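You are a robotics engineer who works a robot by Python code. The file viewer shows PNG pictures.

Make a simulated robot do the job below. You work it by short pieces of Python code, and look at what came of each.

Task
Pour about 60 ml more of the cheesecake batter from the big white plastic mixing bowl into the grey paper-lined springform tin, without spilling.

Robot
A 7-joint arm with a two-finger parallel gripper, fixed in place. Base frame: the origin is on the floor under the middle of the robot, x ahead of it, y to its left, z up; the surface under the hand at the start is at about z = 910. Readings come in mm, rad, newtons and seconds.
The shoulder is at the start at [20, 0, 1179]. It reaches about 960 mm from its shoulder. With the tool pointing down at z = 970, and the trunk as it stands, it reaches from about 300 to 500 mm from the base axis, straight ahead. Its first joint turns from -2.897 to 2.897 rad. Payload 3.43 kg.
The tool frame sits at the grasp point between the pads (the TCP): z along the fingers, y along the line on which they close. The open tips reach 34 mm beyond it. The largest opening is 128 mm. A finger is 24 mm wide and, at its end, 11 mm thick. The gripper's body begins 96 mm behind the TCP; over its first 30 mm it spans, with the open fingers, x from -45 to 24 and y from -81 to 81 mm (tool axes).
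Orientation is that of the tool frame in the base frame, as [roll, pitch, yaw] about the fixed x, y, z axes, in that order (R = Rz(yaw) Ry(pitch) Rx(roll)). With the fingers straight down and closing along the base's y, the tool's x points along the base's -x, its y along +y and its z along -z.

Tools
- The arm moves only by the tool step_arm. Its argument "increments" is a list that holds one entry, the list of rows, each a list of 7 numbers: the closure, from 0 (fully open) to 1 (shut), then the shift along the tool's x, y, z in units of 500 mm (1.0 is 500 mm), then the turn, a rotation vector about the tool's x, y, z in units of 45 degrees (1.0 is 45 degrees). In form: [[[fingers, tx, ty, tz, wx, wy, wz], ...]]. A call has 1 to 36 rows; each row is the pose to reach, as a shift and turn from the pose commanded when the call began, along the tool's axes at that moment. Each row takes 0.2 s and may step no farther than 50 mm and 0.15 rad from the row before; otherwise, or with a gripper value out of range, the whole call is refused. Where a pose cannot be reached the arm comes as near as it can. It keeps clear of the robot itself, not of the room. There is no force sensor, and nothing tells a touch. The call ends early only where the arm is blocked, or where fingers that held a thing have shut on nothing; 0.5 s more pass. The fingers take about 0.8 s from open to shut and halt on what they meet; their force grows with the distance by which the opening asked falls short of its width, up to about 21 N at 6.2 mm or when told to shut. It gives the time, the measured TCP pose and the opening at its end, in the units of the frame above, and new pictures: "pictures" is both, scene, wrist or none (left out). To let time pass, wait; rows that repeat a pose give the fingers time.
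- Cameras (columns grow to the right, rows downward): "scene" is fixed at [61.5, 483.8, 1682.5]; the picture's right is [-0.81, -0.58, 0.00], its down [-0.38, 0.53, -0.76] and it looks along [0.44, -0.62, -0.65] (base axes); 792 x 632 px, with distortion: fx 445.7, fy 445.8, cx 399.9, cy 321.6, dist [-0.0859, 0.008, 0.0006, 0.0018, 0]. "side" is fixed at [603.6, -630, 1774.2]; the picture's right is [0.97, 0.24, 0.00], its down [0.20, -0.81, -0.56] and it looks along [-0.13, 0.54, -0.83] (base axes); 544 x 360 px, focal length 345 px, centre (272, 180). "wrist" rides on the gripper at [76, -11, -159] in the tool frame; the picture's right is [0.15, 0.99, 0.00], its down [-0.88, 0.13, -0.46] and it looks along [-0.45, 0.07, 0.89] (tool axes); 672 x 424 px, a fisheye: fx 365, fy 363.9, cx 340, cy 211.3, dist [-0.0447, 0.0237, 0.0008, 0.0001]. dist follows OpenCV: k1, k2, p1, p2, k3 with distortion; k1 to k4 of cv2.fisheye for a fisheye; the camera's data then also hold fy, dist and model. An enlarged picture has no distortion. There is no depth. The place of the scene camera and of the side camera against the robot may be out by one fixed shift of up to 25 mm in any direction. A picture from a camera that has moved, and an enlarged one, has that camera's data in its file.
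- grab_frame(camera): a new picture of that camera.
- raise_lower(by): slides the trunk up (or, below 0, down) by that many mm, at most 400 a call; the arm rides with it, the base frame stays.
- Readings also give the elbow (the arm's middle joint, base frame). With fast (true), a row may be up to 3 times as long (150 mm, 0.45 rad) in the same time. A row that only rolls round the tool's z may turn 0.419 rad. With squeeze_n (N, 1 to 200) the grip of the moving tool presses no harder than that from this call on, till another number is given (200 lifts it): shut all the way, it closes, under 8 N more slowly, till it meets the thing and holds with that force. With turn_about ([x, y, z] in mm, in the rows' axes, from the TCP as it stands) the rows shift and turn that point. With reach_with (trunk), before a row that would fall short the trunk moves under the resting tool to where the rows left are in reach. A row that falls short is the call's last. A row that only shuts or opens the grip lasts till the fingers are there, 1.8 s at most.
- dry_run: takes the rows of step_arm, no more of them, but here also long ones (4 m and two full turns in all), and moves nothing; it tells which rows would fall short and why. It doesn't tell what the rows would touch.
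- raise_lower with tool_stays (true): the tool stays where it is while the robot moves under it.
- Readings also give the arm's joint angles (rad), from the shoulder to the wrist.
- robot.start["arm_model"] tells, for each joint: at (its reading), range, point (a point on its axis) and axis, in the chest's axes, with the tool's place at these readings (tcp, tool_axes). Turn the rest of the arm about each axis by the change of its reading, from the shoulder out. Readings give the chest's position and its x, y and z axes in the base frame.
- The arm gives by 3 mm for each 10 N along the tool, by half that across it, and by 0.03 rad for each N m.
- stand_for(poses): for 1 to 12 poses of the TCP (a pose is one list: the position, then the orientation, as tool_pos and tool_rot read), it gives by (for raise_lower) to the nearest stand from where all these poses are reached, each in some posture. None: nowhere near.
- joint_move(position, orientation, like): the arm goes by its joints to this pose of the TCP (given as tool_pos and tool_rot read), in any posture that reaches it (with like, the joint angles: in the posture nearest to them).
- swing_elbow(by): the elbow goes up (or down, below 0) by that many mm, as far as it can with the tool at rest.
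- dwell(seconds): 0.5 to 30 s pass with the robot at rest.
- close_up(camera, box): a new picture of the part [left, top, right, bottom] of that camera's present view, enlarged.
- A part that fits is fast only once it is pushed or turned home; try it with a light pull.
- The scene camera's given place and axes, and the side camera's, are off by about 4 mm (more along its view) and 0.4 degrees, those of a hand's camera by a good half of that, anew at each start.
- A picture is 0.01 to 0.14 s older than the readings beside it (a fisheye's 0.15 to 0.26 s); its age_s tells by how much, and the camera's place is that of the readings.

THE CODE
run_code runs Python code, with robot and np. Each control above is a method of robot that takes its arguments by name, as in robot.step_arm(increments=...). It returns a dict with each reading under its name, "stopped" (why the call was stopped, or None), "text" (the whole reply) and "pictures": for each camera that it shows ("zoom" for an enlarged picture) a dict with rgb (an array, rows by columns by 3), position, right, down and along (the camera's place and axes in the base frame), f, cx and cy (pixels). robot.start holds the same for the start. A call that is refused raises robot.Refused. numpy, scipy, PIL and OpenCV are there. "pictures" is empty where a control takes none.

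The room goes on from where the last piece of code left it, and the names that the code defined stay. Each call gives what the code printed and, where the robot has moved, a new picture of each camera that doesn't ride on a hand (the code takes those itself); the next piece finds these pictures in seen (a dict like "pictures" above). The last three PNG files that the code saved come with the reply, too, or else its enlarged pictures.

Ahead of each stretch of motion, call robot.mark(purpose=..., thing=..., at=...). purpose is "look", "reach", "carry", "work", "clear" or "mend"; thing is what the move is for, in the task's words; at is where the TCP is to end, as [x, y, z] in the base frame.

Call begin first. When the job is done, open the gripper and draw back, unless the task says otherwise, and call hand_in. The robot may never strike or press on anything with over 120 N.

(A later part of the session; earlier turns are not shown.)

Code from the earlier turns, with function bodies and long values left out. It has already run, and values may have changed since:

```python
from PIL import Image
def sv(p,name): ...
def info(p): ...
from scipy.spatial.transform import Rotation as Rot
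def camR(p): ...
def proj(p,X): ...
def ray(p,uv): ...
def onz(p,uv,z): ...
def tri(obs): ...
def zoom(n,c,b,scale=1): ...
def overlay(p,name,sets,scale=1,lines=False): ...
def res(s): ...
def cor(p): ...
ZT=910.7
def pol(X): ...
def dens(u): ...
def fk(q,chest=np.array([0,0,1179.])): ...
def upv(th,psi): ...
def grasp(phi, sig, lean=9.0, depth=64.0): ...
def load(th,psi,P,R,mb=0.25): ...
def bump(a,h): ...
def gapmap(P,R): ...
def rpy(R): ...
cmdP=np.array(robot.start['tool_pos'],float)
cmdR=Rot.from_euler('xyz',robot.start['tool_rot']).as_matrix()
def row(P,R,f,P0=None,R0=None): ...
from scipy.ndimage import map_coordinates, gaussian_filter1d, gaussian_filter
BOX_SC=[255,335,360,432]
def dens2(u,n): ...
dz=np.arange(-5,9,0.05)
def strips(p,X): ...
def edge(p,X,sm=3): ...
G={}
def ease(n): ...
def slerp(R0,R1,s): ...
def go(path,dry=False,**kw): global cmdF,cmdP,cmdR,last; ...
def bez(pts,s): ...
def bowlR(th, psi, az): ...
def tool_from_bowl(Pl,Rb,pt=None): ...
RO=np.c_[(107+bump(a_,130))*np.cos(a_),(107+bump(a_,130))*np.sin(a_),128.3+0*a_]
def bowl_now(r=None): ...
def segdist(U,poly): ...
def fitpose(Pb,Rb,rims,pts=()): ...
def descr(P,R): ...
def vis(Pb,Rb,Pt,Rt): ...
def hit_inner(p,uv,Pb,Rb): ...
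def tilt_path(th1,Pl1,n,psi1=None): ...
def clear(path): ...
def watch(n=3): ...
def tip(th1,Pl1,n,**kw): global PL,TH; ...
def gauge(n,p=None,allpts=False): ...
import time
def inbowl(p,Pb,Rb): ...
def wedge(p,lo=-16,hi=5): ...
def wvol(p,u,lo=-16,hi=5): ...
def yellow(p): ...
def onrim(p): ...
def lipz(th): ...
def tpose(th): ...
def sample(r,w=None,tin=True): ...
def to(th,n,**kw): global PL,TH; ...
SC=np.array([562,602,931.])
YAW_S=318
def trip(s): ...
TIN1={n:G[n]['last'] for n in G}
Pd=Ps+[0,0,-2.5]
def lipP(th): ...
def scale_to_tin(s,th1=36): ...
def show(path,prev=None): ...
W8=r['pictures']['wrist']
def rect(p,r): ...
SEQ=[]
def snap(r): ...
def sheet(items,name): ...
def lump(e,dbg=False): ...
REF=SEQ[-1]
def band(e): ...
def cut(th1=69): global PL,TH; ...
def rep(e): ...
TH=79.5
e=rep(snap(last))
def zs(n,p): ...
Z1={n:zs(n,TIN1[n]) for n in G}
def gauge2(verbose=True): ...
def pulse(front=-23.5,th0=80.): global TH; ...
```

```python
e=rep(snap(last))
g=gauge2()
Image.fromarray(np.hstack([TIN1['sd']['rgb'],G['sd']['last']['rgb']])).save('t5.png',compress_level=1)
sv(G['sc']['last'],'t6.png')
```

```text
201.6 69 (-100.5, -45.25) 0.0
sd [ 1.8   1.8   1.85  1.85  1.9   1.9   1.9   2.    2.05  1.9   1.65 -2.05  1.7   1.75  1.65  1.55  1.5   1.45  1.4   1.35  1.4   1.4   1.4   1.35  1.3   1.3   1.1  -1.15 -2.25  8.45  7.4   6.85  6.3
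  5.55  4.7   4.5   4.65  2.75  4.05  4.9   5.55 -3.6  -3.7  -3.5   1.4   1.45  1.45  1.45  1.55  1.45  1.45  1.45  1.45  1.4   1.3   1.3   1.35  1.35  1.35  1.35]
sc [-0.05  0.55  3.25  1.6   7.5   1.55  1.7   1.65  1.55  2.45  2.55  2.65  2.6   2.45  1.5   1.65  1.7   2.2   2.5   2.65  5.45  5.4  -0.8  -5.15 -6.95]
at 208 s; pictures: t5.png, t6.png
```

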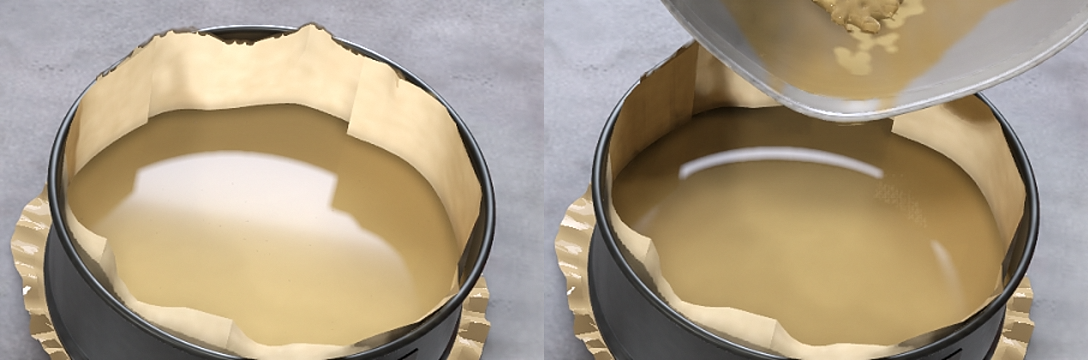

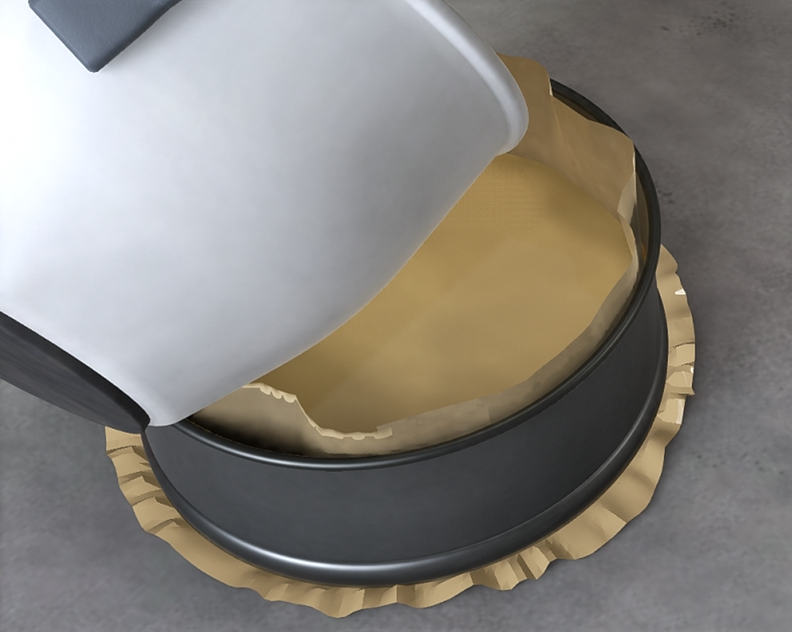

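```python
def pulse(front=-24,th0=80.,extra=0.):
    global TH
    n0=len(SEQ)
    r=to(th0,7); e=rep(snap(r)); prev=None
    for i in range(30):
        f=e['l'][1]
        if f is None or f>=front or e['b']>=8 or TH>85: break
        if prev is not None and f-prev<-2 and prev>-28: break   # a bead has left
        if prev is not None and f<-26 and f-prev<2.0 or (prev is not None and f-prev<0.6): r=to(TH+0.5,1); prev=None; e=rep(snap(r))
        else: prev=f; e=rep(snap(r))
    if extra and f is not None and front<=f<-20.5 and e['b']<8: time.sleep(extra)
    r=cut(); rep(snap(r)); rep(snap(r))
    sheet(SEQ[n0:][-6:],'p%d.png'%n0)
pulse(th0=80.4,extra=0.35)
```

```text
t 210.7 stop None pos [568.1, 102.8, 1208.3] err [ 0.5  0.4 -0.7] [-0.34 -0.11 -0.04] gap 7.5
210.7 80.4 (-92.25, -37.75) 0.0
210.7 80.4 (-89.5, -33.25) 0.0
210.7 80.4 (-90.25, -33.0) 0.0
t 213.3 stop None pos [568.7, 99.7, 1209.1] err [ 0.9 -1.  -0.3] [-0.37  0.06 -0.02] gap 7.5
213.3 80.9 (-85.5, -28.75) 0.0
213.3 80.9 (-84.75, -28.75) 0.0
t 215.1 stop None pos [568.0, 99.0, 1209.8] err [-0.1 -0.1  0. ] [-0.21  0.15 -0.09] gap 7.5
215.1 81.4 (-83.0, -13.25) 0.0
t 217.2 stop None pos [562.0, 137.1, 1200.0] err [ 0.1 -1.  -0.1] [ 0.05  0.39 -0.37] gap 7.0
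217.2 69 (-92.0, -32.75) 0.0
217.2 69 (-93.0, -34.25) 32.75
at 219 s; pictures: scene, side, p23.png
```

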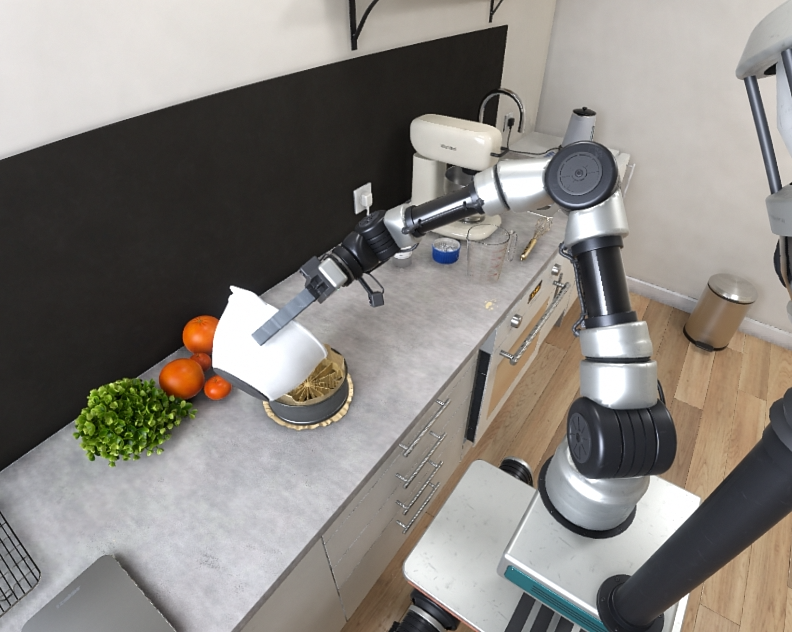

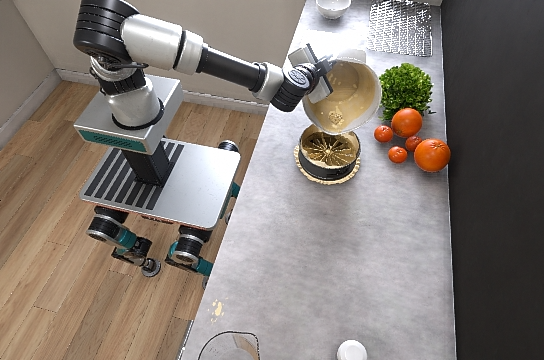

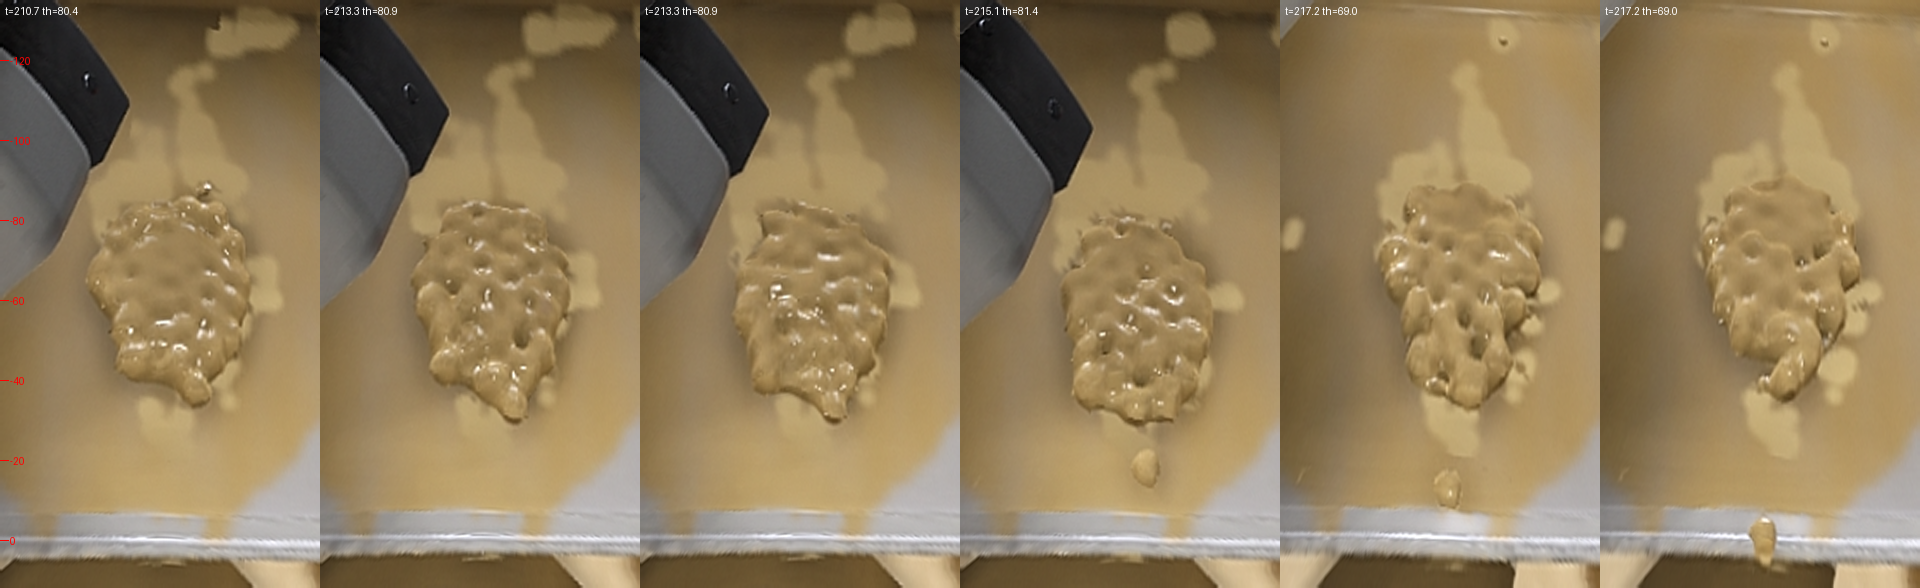

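```python
r=robot.dwell(seconds=0.5); e=rep(snap(r))
p=zoom('t7','side',[318,120,352,145],2)
g=gauge2()
Image.fromarray(np.hstack([TIN1['sd']['rgb'],G['sd']['last']['rgb']])).save('t5.png',compress_level=1)
w=robot.grab_frame(camera='wrist')['pictures']['wrist']
Image.fromarray(np.hstack([W8['rgb'],w['rgb']])).save('t8.png',compress_level=1)
```

```text
223.1 69 (-101.0, -45.0) 0.0
sd [ 3.05  3.15  3.05  2.9   2.75  2.8   2.9   3.    3.    2.85  3.   -1.05  2.7   2.75  2.65  2.5   2.3   2.25  2.2   2.25  2.3   2.3   2.25  2.25  2.1   1.75  0.15 -2.15 -2.25  8.05  6.8   6.2   4.95
  4.65  3.95  3.7   3.85  2.05  3.5   3.95  5.    7.1  -3.7   4.1   2.4   2.5   2.55  2.5   2.5   2.45  2.35  2.3   2.3   2.25  2.2   2.2   2.2   2.2   2.25  2.2 ]
sc [-0.75  0.4   2.95  5.    2.5   2.55  2.6   2.6   2.55  3.55  3.45  3.15  3.2   2.6   2.45  2.4   2.35  2.4   2.45  2.6   5.35  4.5   0.   -4.3  -6.  ]
at 227 s; pictures: scene, side, t7.png, t5.png, t8.png
```

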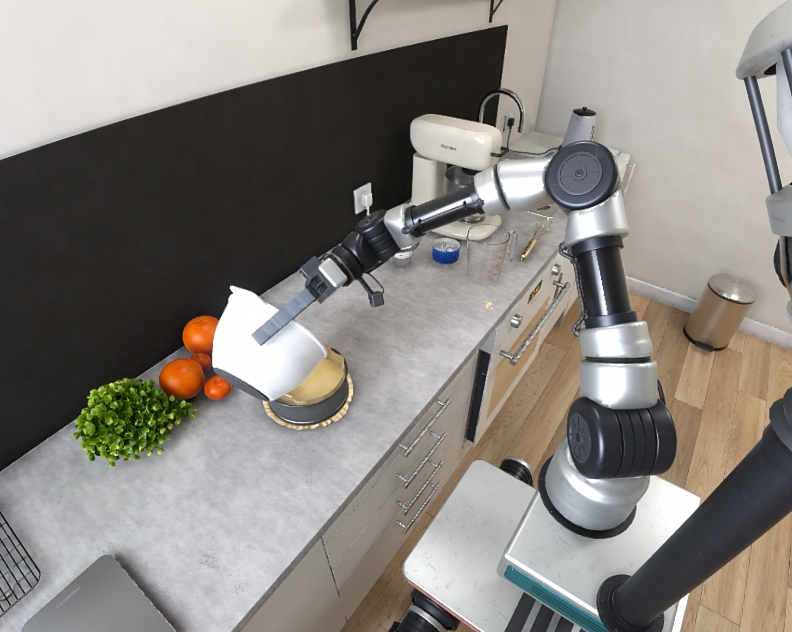

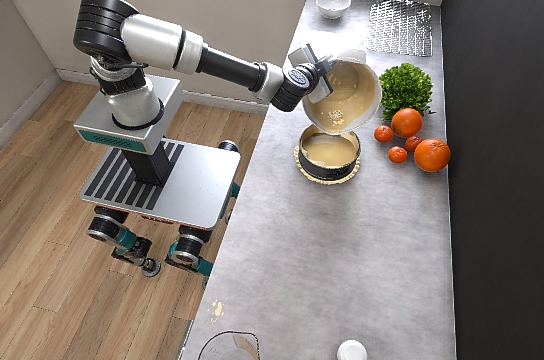

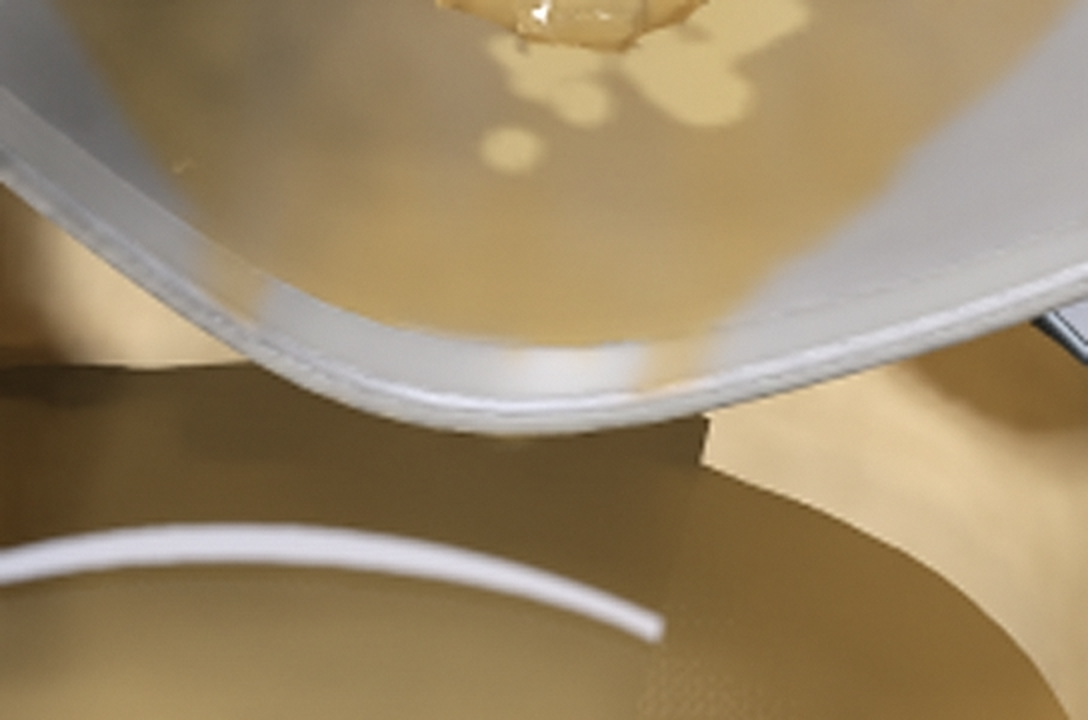

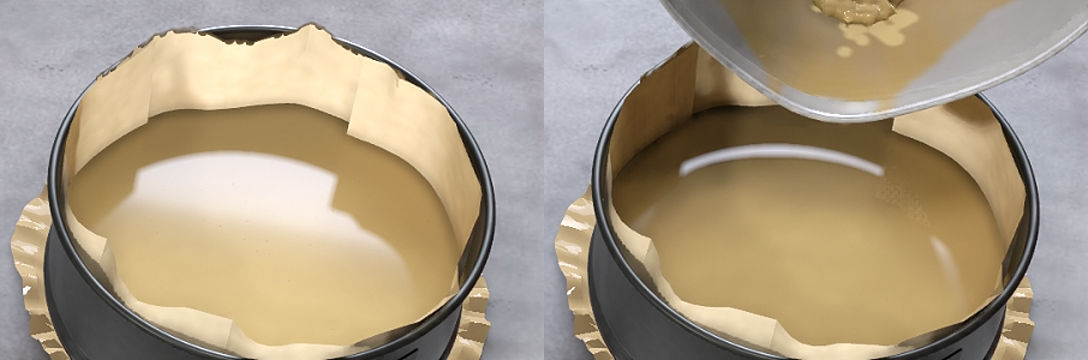

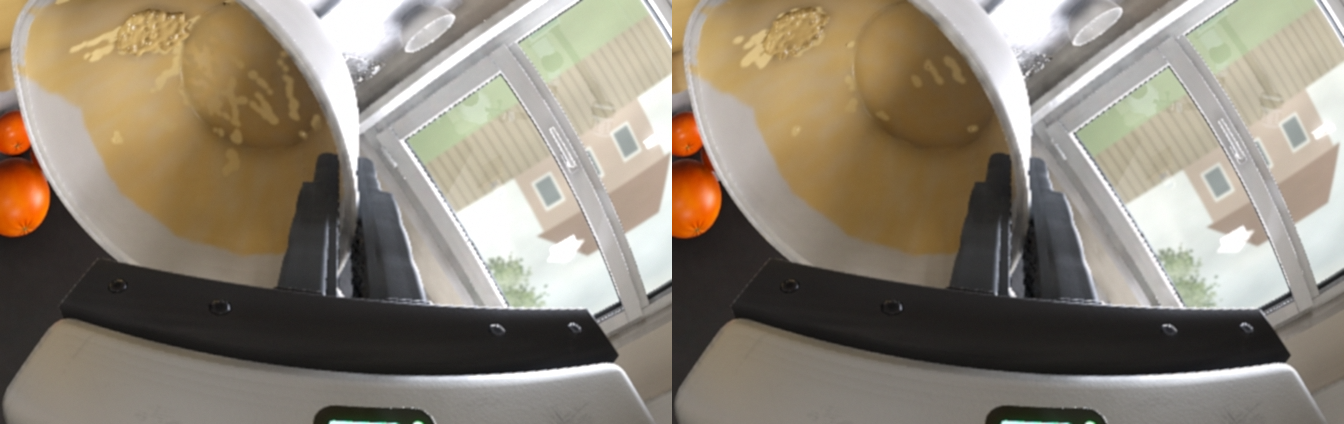

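```python
def resample(poses,n,wrot=250.):
    d=np.r_[0,np.cumsum([np.hypot(np.linalg.norm(b[0]-a[0]),wrot*np.linalg.norm(Rot.from_matrix(b[1]@a[1].T).as_rotvec())) for a,b in zip(poses,poses[1:])])]
    u=np.linspace(0,d[-1],200); Rm=poses[len(poses)//2][1]
    Y=np.array([np.r_[p[0],Rot.from_matrix(p[1]@Rm.T).as_rotvec()] for p in poses]); Y=np.stack([np.interp(u,d,Y[:,k]) for k in range(6)],1)
    Ye=np.vstack([2*Y[0]-Y[40:0:-1],Y,2*Y[-1]-Y[-2:-42:-1]]); Y=gaussian_filter1d(Ye,5,axis=0)[40:-40]
    return [(y[:3],Rot.from_rotvec(y[3:]).as_matrix()@Rm,1.0) for y in np.stack([np.interp(ease(n)*d[-1],u,Y[:,k]) for k in range(6)],1)]
poses=[tpose(t) for t in np.linspace(69,36,20)]+[scale_to_tin(s) for s in np.linspace(1,0,60)[1:]]
path=resample(poses,36); c=[v for v in clear(path) if v]; print(c,path[-1][0],Pd); assert min(c)>1005
tx=go(path,dry=True); assert 'every row' in tx,tx
robot.mark(purpose='look',thing='big white plastic mixing bowl, to weigh the batter poured',at=[float(v) for v in Pd])
r=go(path,pictures='wrist'); wa=r['pictures']['wrist']
r=go([(cmdP,cmdR,0.8)])
r=robot.dwell(seconds=1.0); w=robot.grab_frame(camera='wrist')['pictures']['wrist']; overlay(w,'weigh2.png',[],2)
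print(gauge('sc',allpts=True)); print(G['sc']['z'][::3].round(2)); g=gauge2()
```

```text
[1021, 1021, 1021, 1020, 1019, 1017, 1015, 1012, 1010, 1010, 1010, 1016, 1028, 1046, 1075, 1106] [ 467.01835381  614.45565701 1027.57827983] [ 467.01835381  614.45565701 1027.57827983]
t 238.5 stop None pos [468.7, 614.3, 1027.6] err [ 1.7 -0.2  0. ] [-0.18  0.21 -0.22] gap 7.0
t 239.8 stop None pos [468.5, 614.5, 1027.5] err [ 1.5  0.  -0.1] [-0.18  0.1  -0.2 ] gap 24.9
(2.7, 0.93)
[ 2.95  2.9   2.85  2.75  2.7   2.7   2.7   2.65  2.6   2.6   2.6   2.6   2.6   2.65  2.7   2.75  2.8   2.75  2.7   2.7   2.7   2.7   2.75  2.8   2.85  2.8   2.7   2.7   2.7   2.7   2.7   2.7   2.75
  2.8   2.8   2.75  2.7   2.7   2.7   2.65  2.7   2.75  2.85  2.9   2.85  2.75  2.55  2.35  2.3   2.3  -2.45 -2.45  5.65  5.6 ]
sd [2.7  2.55 2.55 2.6  2.65 2.65 2.7  2.85 2.9  2.8  2.8  2.75 2.65 2.65 2.5  2.45 2.4  2.35 2.3  2.35 2.4  2.4  2.3  2.25 2.15 2.1  2.2  2.25 2.35 2.4  2.4  2.4  2.55 2.35 2.3  2.4  2.6  2.55 2.5
 2.45 2.35 2.2  2.15 2.15 2.45 2.55 2.6  2.55 2.55 2.45 2.4  2.35 2.35 2.35 2.3  2.25 2.3  2.25 2.3  2.25]
sc [ 2.65  2.6   2.55  2.5   2.5   2.55  2.6   2.7   2.65  2.65  2.65  2.65  2.55  2.45  2.35  2.2   2.1   2.1   2.05  2.05  4.55 -0.15 -2.35 -2.8  -1.05]
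at 242 s; pictures: scene, side, weigh2.png
```

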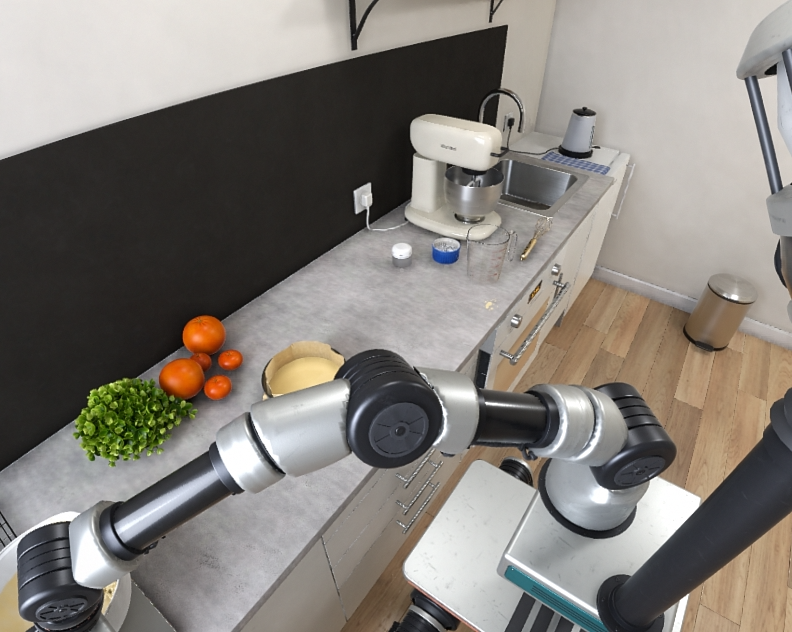

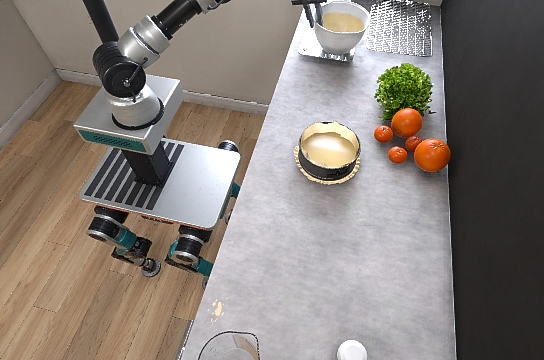

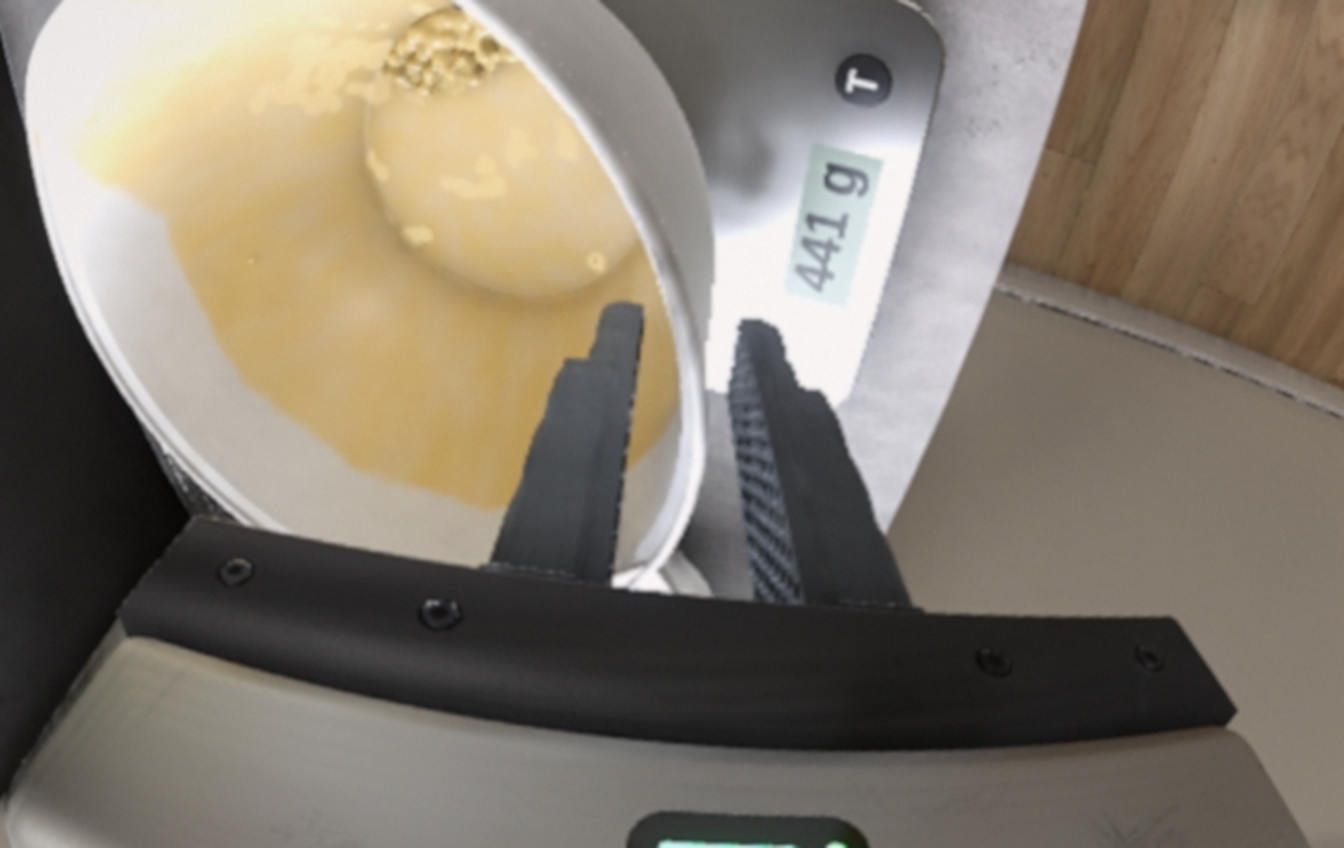

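```python
ws=[]
for i in range(3):
    ws.append(robot.grab_frame(camera='wrist')['pictures']['wrist']['rgb'][:212,150:500])
    if i<2: print(robot.dwell(seconds=1.0)['t'])
Image.fromarray(np.hstack(ws)).resize((2100,424),Image.LANCZOS).save('weigh3.png',compress_level=1)
```

```text
243.0
244.0
at 244 s; pictures: scene, side
```

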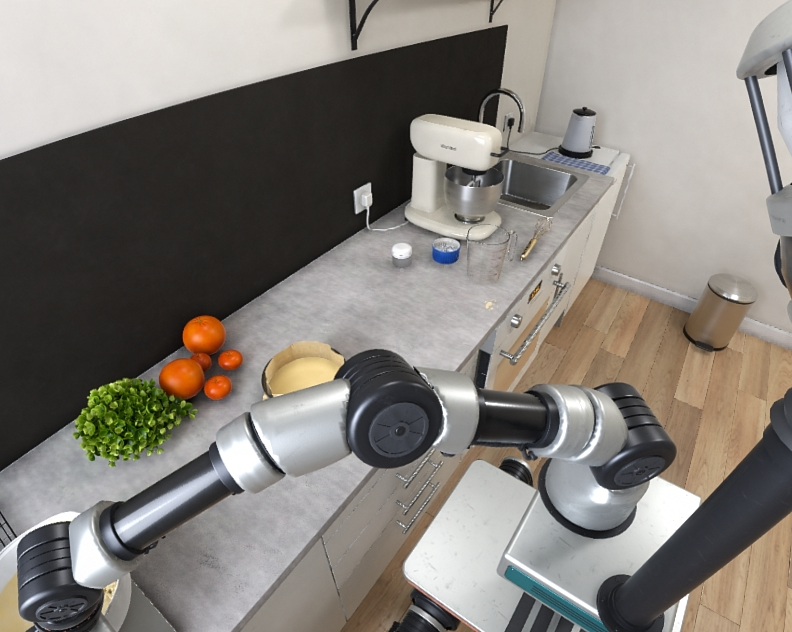

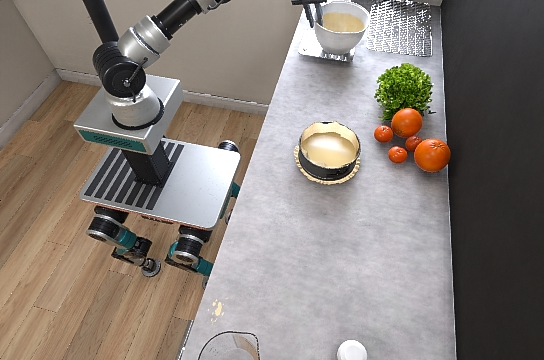

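View /workdir/runs/start0/weigh3.png

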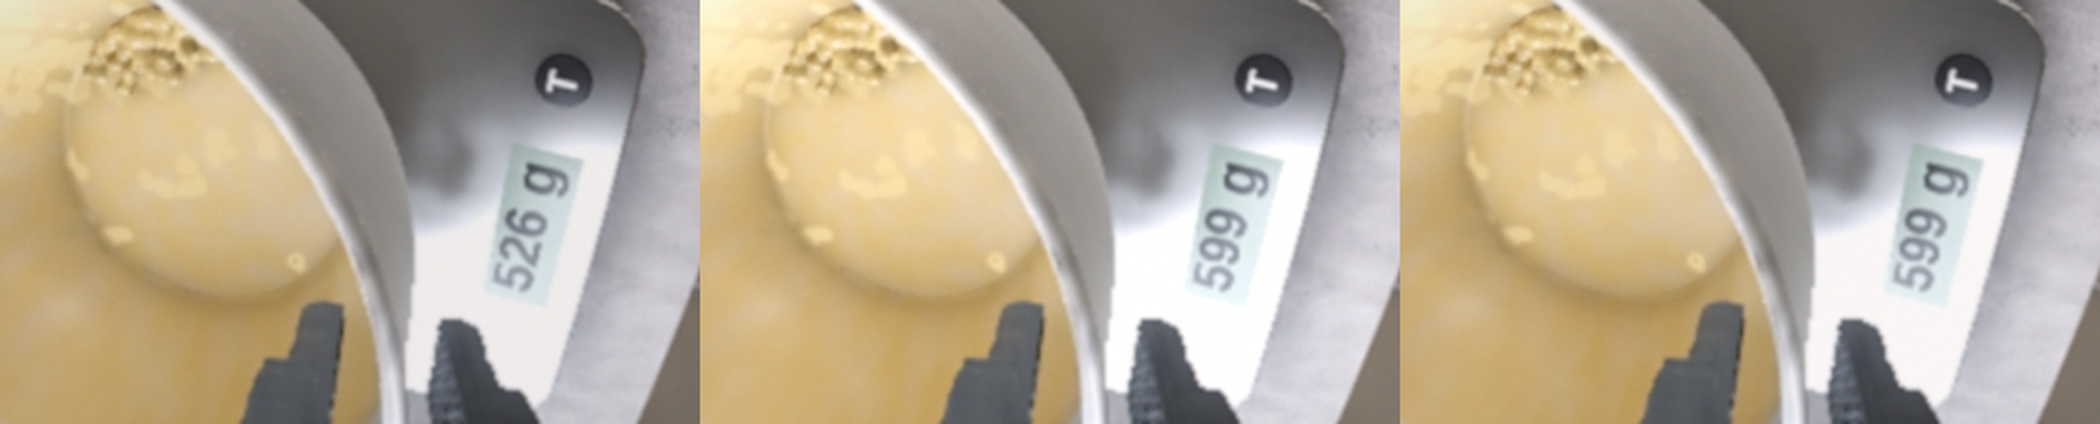

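```python
HOME=np.array([568,-321,ZT-2.5]); YH=169; S0=SC+[0,0,-2.5]
def home(s):
    b=bez([S0,S0+[0,0,150],S0+[-30,-330,130],HOME+[-30,300,170],HOME+[0,0,150],HOME],s)
    k=np.clip((S0[1]-b[1])/(S0[1]-HOME[1]),0,1)
    return tool_from_bowl(b,Rot.from_euler('z',YAW_S+(YH-YAW_S)*k,degrees=True).as_matrix(),np.zeros(3))+(1.0,)
_e=ease
def ease(n):
    t=(np.arange(n)+.5)/n; v=np.sin(np.pi/2*np.clip(t/0.22,0,1))*np.sin(np.pi/2*np.clip((1-t)/0.3,0,1))**1.3; return np.cumsum(v)/v.sum()
path=resample([home(s) for s in np.linspace(0,1,150)],36); ease=_e
show(path)
c=[v for v in clear(path) if v]; assert min(c)>1010
assert max(np.linalg.norm(b[0]-a[0]) for a,b in zip(path,path[1:]))<49.5
tx=go(path,dry=True); assert 'every row' in tx,tx
robot.mark(purpose='carry',thing='big white plastic mixing bowl',at=[float(v) for v in path[-1][0]])
r=go([(cmdP,cmdR,1.0)]); assert 4<r['finger_gap']<12
r=go(path,pictures='wrist'); overlay(r['pictures']['wrist'],'h1.png',[],2)
Pb,Rb=bowl_now(); p=zoom('h2','side',[235,180,380,300]); overlay(cor(p),'h2.png',[(RO@Rb.T+Pb,'red')],2)
```

```text
[ 467.  613. 1031.] [562. 601. 932.] 671.0 932.0 None 4.0 0.004
[ 467.  610. 1043.] [562. 597. 944.] 671.0 944.0 None 12.0 0.012
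[ 467.  604. 1061.] [561. 588. 962.] 669.0 962.0 None 19.0 0.023
[ 466.  593. 1081.] [560. 573. 982.] 664.0 982.0 None 24.0 0.044
[ 466.  574. 1101.] [ 558.  547. 1002.] 654.0 1002.0 None 27.0 0.071
[ 467.  549. 1117.] [ 556.  514. 1018.] 641.0 1018.0 None 29.0 0.094
[ 469.  521. 1129.] [ 554.  476. 1030.] 627.0 1030.0 None 31.0 0.107
[ 473.  490. 1137.] [ 552.  436. 1038.] 613.0 1038.0 None 32.0 0.113
[ 478.  459. 1144.] [ 550.  396. 1045.] 600.0 1045.0 None 32.0 0.113
[ 484.  427. 1149.] [ 549.  357. 1049.] 588.0 1049.0 None 33.0 0.111
[ 491.  395. 1152.] [ 548.  318. 1053.] 578.0 1053.0 None 33.0 0.11
[ 498.  362. 1155.] [ 547.  280. 1056.] 569.0 1056.0 None 34.0 0.108
[ 507.  329. 1156.] [ 547.  242. 1057.] 562.0 1057.0 1183 34.0 0.106
[ 516.  296. 1157.] [ 546.  205. 1058.] 556.0 1058.0 1079 34.0 0.104
[ 525.  263. 1158.] [ 546.  169. 1059.] 552.0 1059.0 1059 35.0 0.102
[ 535.  229. 1158.] [ 546.  134. 1059.] 549.0 1059.0 1059 35.0 0.1
[ 544.  195. 1157.] [ 547.   99. 1058.] 548.0 1058.0 1058 35.0 0.098
[ 554.  161. 1156.] [ 547.   65. 1057.] 548.0 1057.0 1057 36.0 0.096
[ 564.  126. 1155.] [ 548.   32. 1056.] 550.0 1056.0 1056 36.0 0.094
[ 573.   91. 1153.] [ 549.   -1. 1054.] 554.0 1054.0 1054 36.0 0.093
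[ 583.   56. 1150.] [ 550.  -34. 1051.] 559.0 1051.0 1051 36.0 0.091
[ 592.   21. 1146.] [ 551.  -65. 1047.] 567.0 1047.0 1047 37.0 0.09
[ 601.  -14. 1142.] [ 553.  -97. 1043.] 575.0 1043.0 1055 37.0 0.089
[ 609.  -50. 1137.] [ 554. -128. 1038.] 586.0 1038.0 1101 37.0 0.088
[ 618.  -86. 1131.] [ 556. -159. 1032.] 598.0 1032.0 None 37.0 0.086
[ 625. -121. 1123.] [ 558. -189. 1024.] 611.0 1024.0 None 37.0 0.085
[ 633. -156. 1114.] [ 560. -218. 1014.] 625.0 1014.0 None 37.0 0.082
[ 639. -188. 1102.] [ 561. -245. 1003.] 639.0 1003.0 None 35.0 0.076
[ 644. -217. 1089.] [ 563. -268.  989.] 651.0 989.0 None 33.0 0.067
[ 649. -241. 1073.] [ 565. -288.  974.] 662.0 974.0 None 29.0 0.055
[ 652. -259. 1055.] [ 566. -302.  956.] 670.0 956.0 None 25.0 0.04
[ 654. -270. 1038.] [ 567. -311.  939.] 674.0 939.0 None 21.0 0.026
[ 655. -277. 1024.] [ 568. -316.  925.] 677.0 925.0 None 16.0 0.015
[ 655. -281. 1014.] [ 568. -319.  915.] 678.0 915.0 None 11.0 0.008
[ 656. -282. 1009.] [ 568. -321.  909.] 679.0 909.0 None 6.0 0.004
[ 656. -283. 1007.] [ 568. -321.  908.] 679.0 908.0 None 1.0 0.001
t 245.2 stop None pos [468.6, 614.2, 1027.4] err [ 1.6 -0.3 -0.2] [-0.13  0.43 -0.16] gap 7.2
t 253.0 stop None pos [655.7, -282.1, 1009.3] err [-0.1  0.7  2. ] [-0.2   0.21  0.11] gap 7.2
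at 253 s; pictures: scene, side, h1.png, h2.png
```

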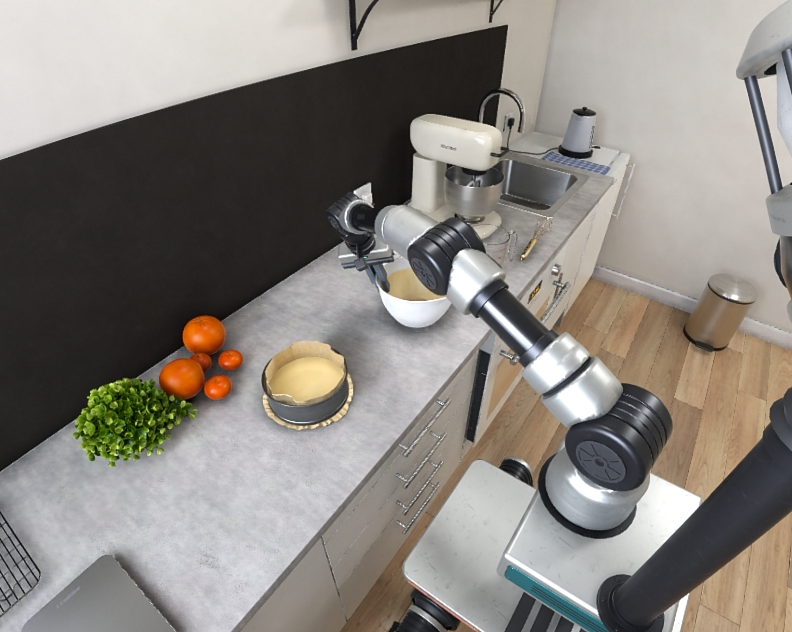

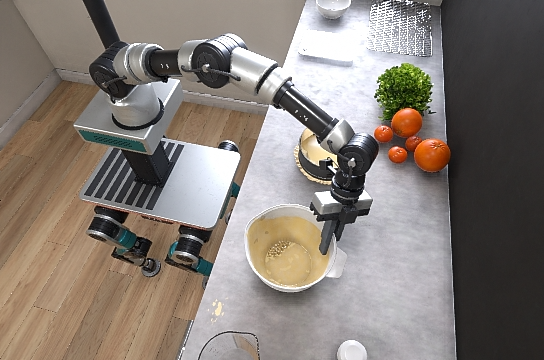

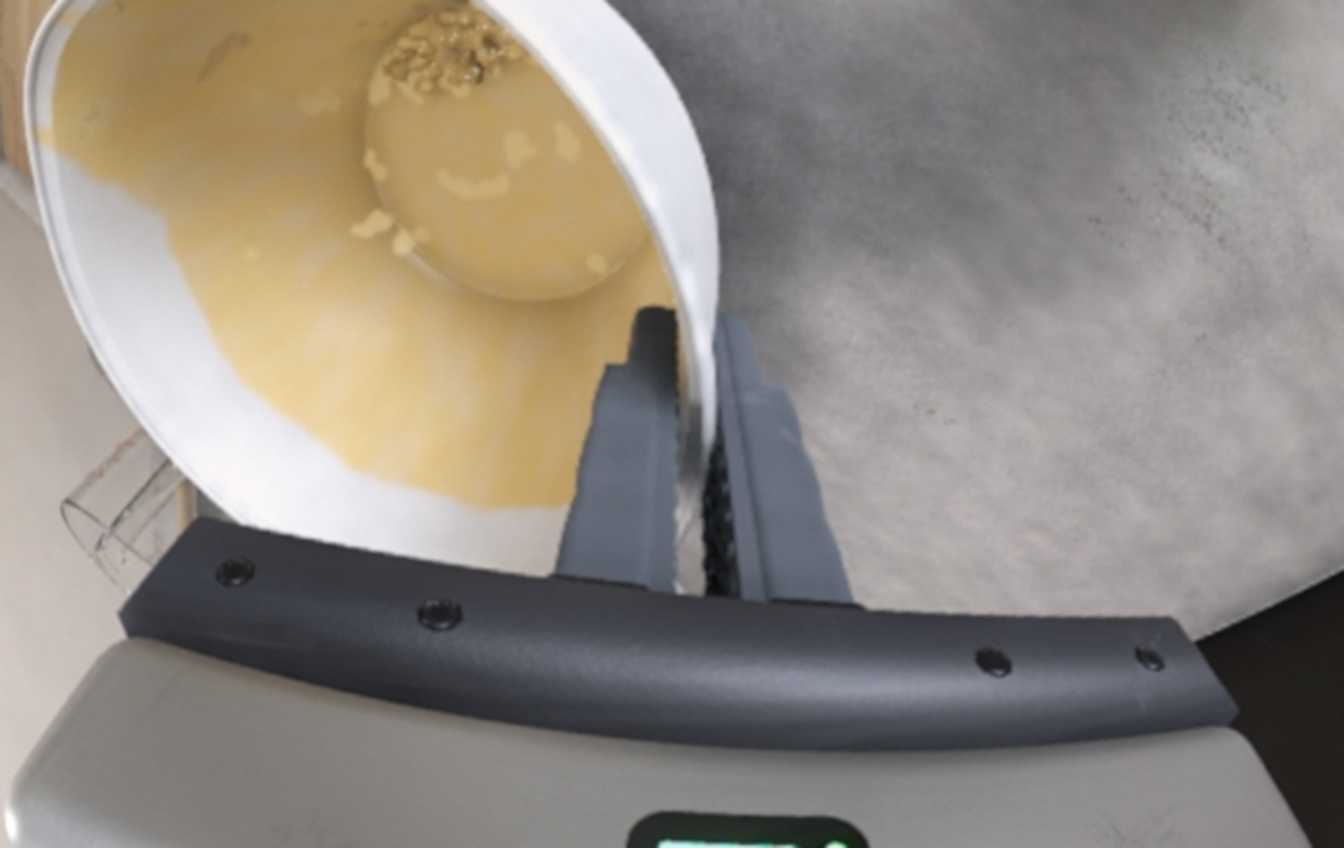

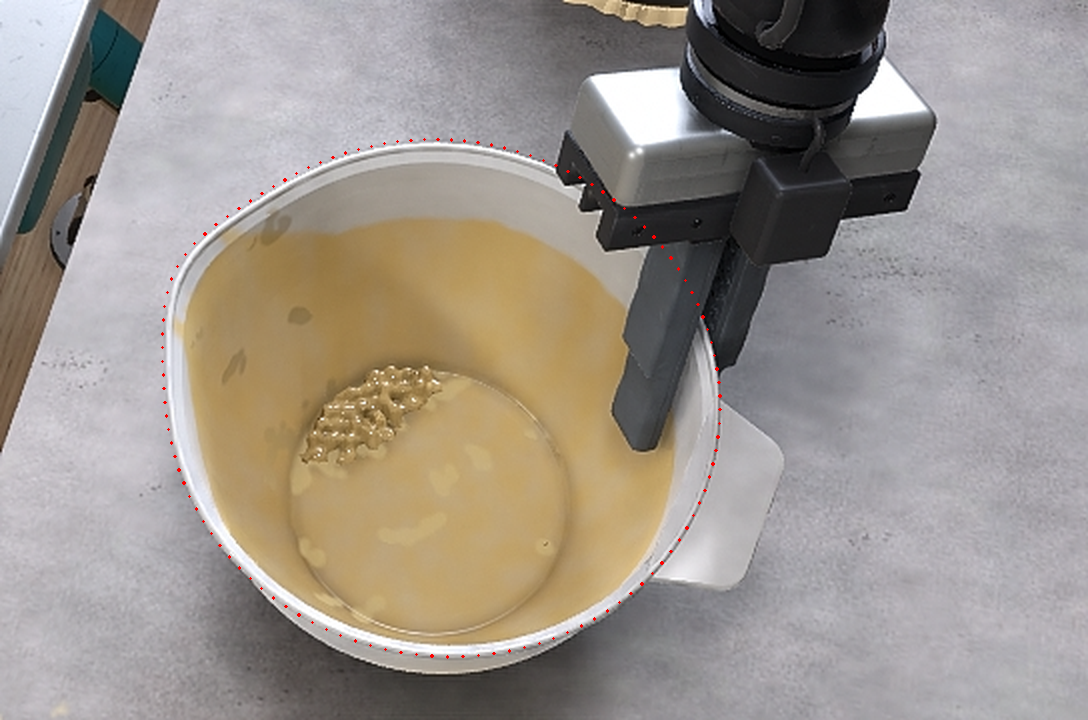

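```python
P1=cmdP.copy();R1=cmdR.copy(); END=np.array([500,-170,1190.])
path=[(P1,R1,0.74)]
for s in ease(14):
    P=bez([P1,P1-110*R1[:,2],P1-190*R1[:,2],END],s); path.append((P,R1,0.74*(1-np.clip((P[2]-1030)/150,0,1))))
for P,R,f in path[:8]: print((R1.T@(P-P1)).round(1),round(128*(1-f)))
tx=go(path,dry=True); assert 'every row' in tx,tx
robot.mark(purpose='clear',thing='big white plastic mixing bowl',at=[float(v) for v in END])
r=go(path)
print(gauge('sc',allpts=True))
p=zoom('f1','side',[230,110,400,300],2)
p=zoom('f2','side',[270,25,420,135],2)
p=zoom('f3','scene',[215,300,415,470],2)
```

```text
[0. 0. 0.] 33
[ 0.  -0.  -4.1] 33
[  0.   -0.  -16.1] 33
[  0.2  -0.2 -34.9] 39
[  0.8  -0.8 -58.7] 53
[  2.7  -2.8 -85.4] 69
[   7.    -7.2 -112.5] 85
[  14.8  -15.3 -137.9] 99
t 257.1 stop None pos [498.6, -171.1, 1190.4] err [-1.4 -1.1  0.4] [-0.11 -0.13 -0.31] gap 128.1
(2.68, 1.0)
at 257 s; pictures: scene, side, f1.png, f2.png, f3.png
```

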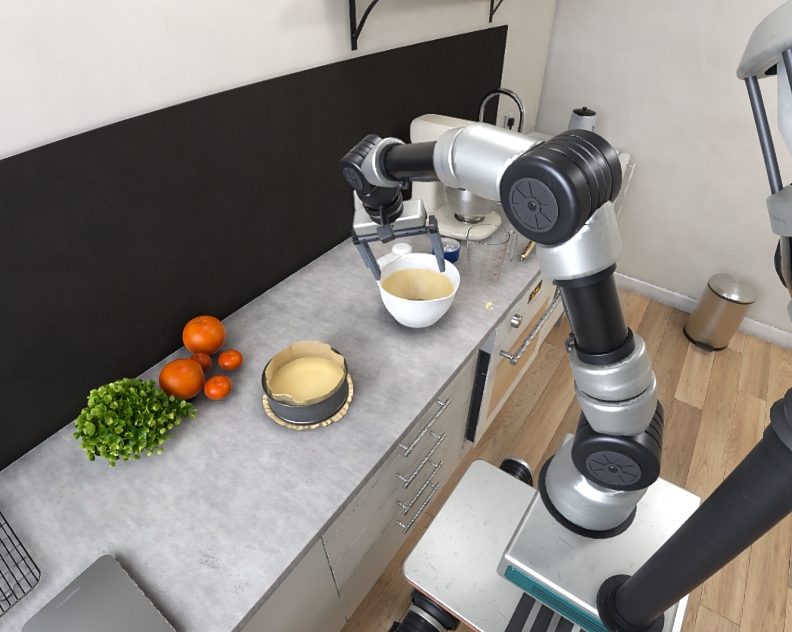

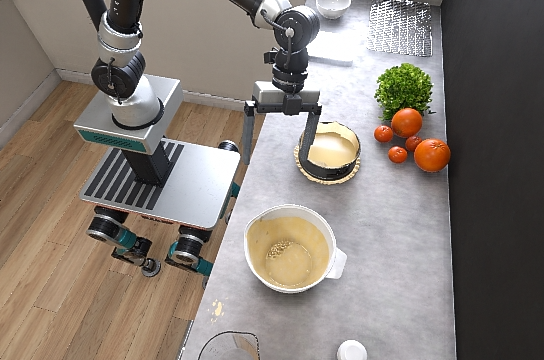

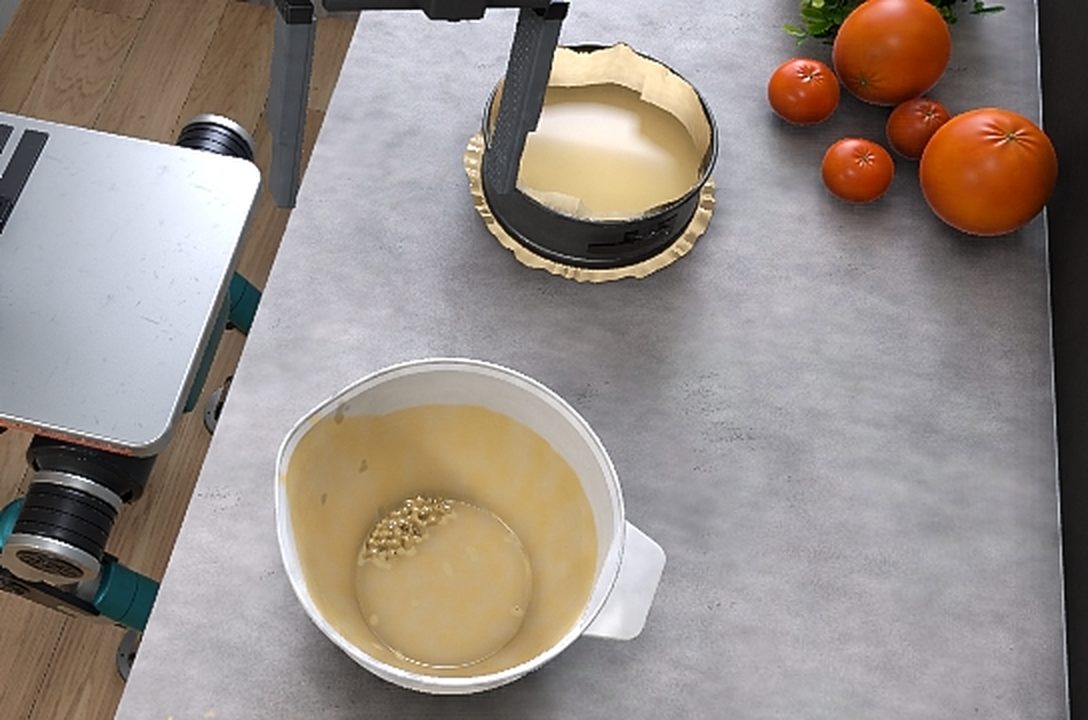

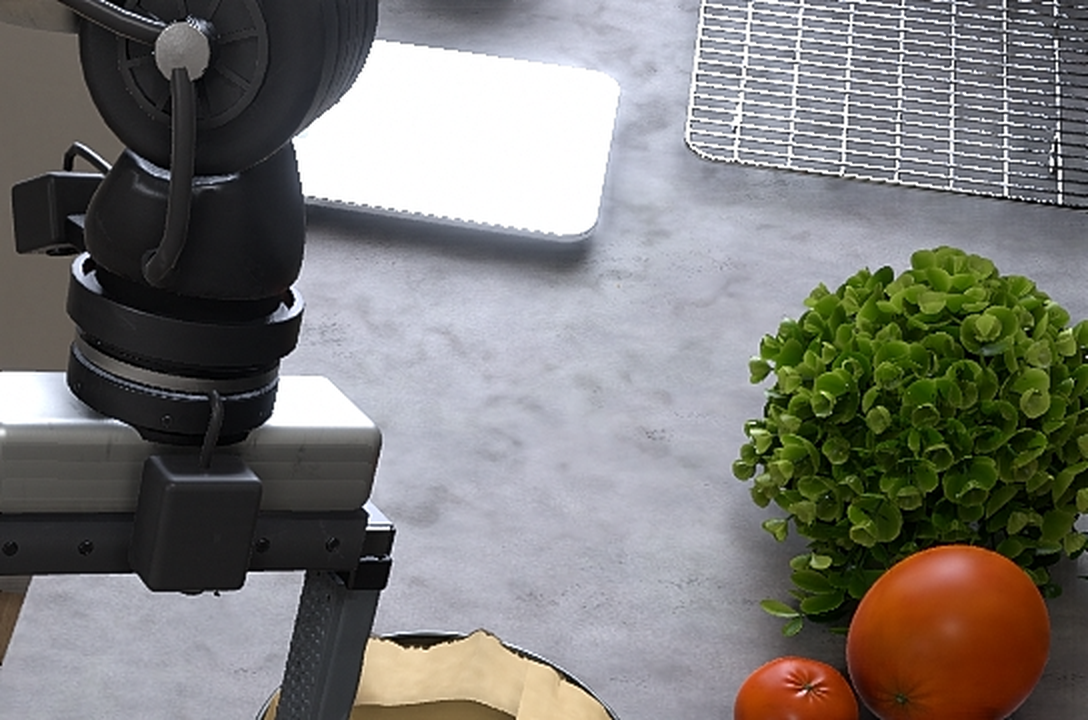

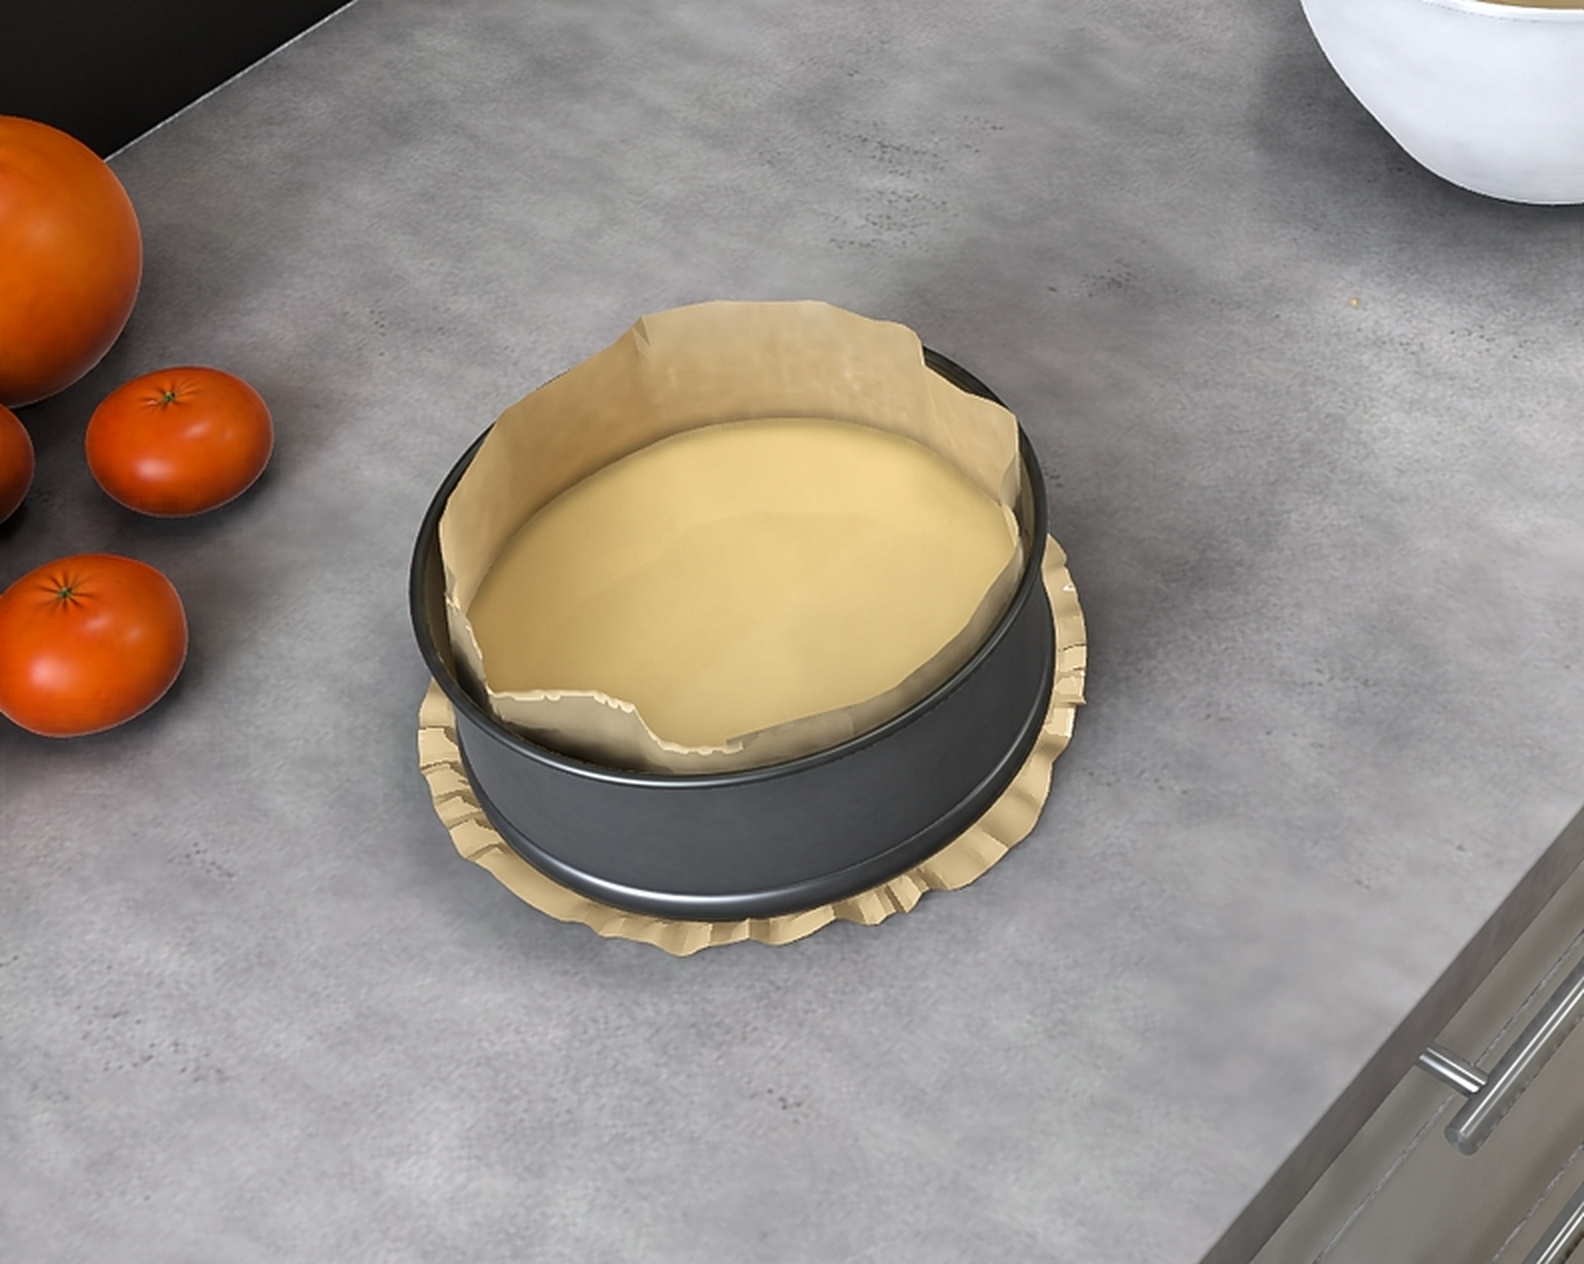

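Request:
hand_in()

```text
Handed in.
```

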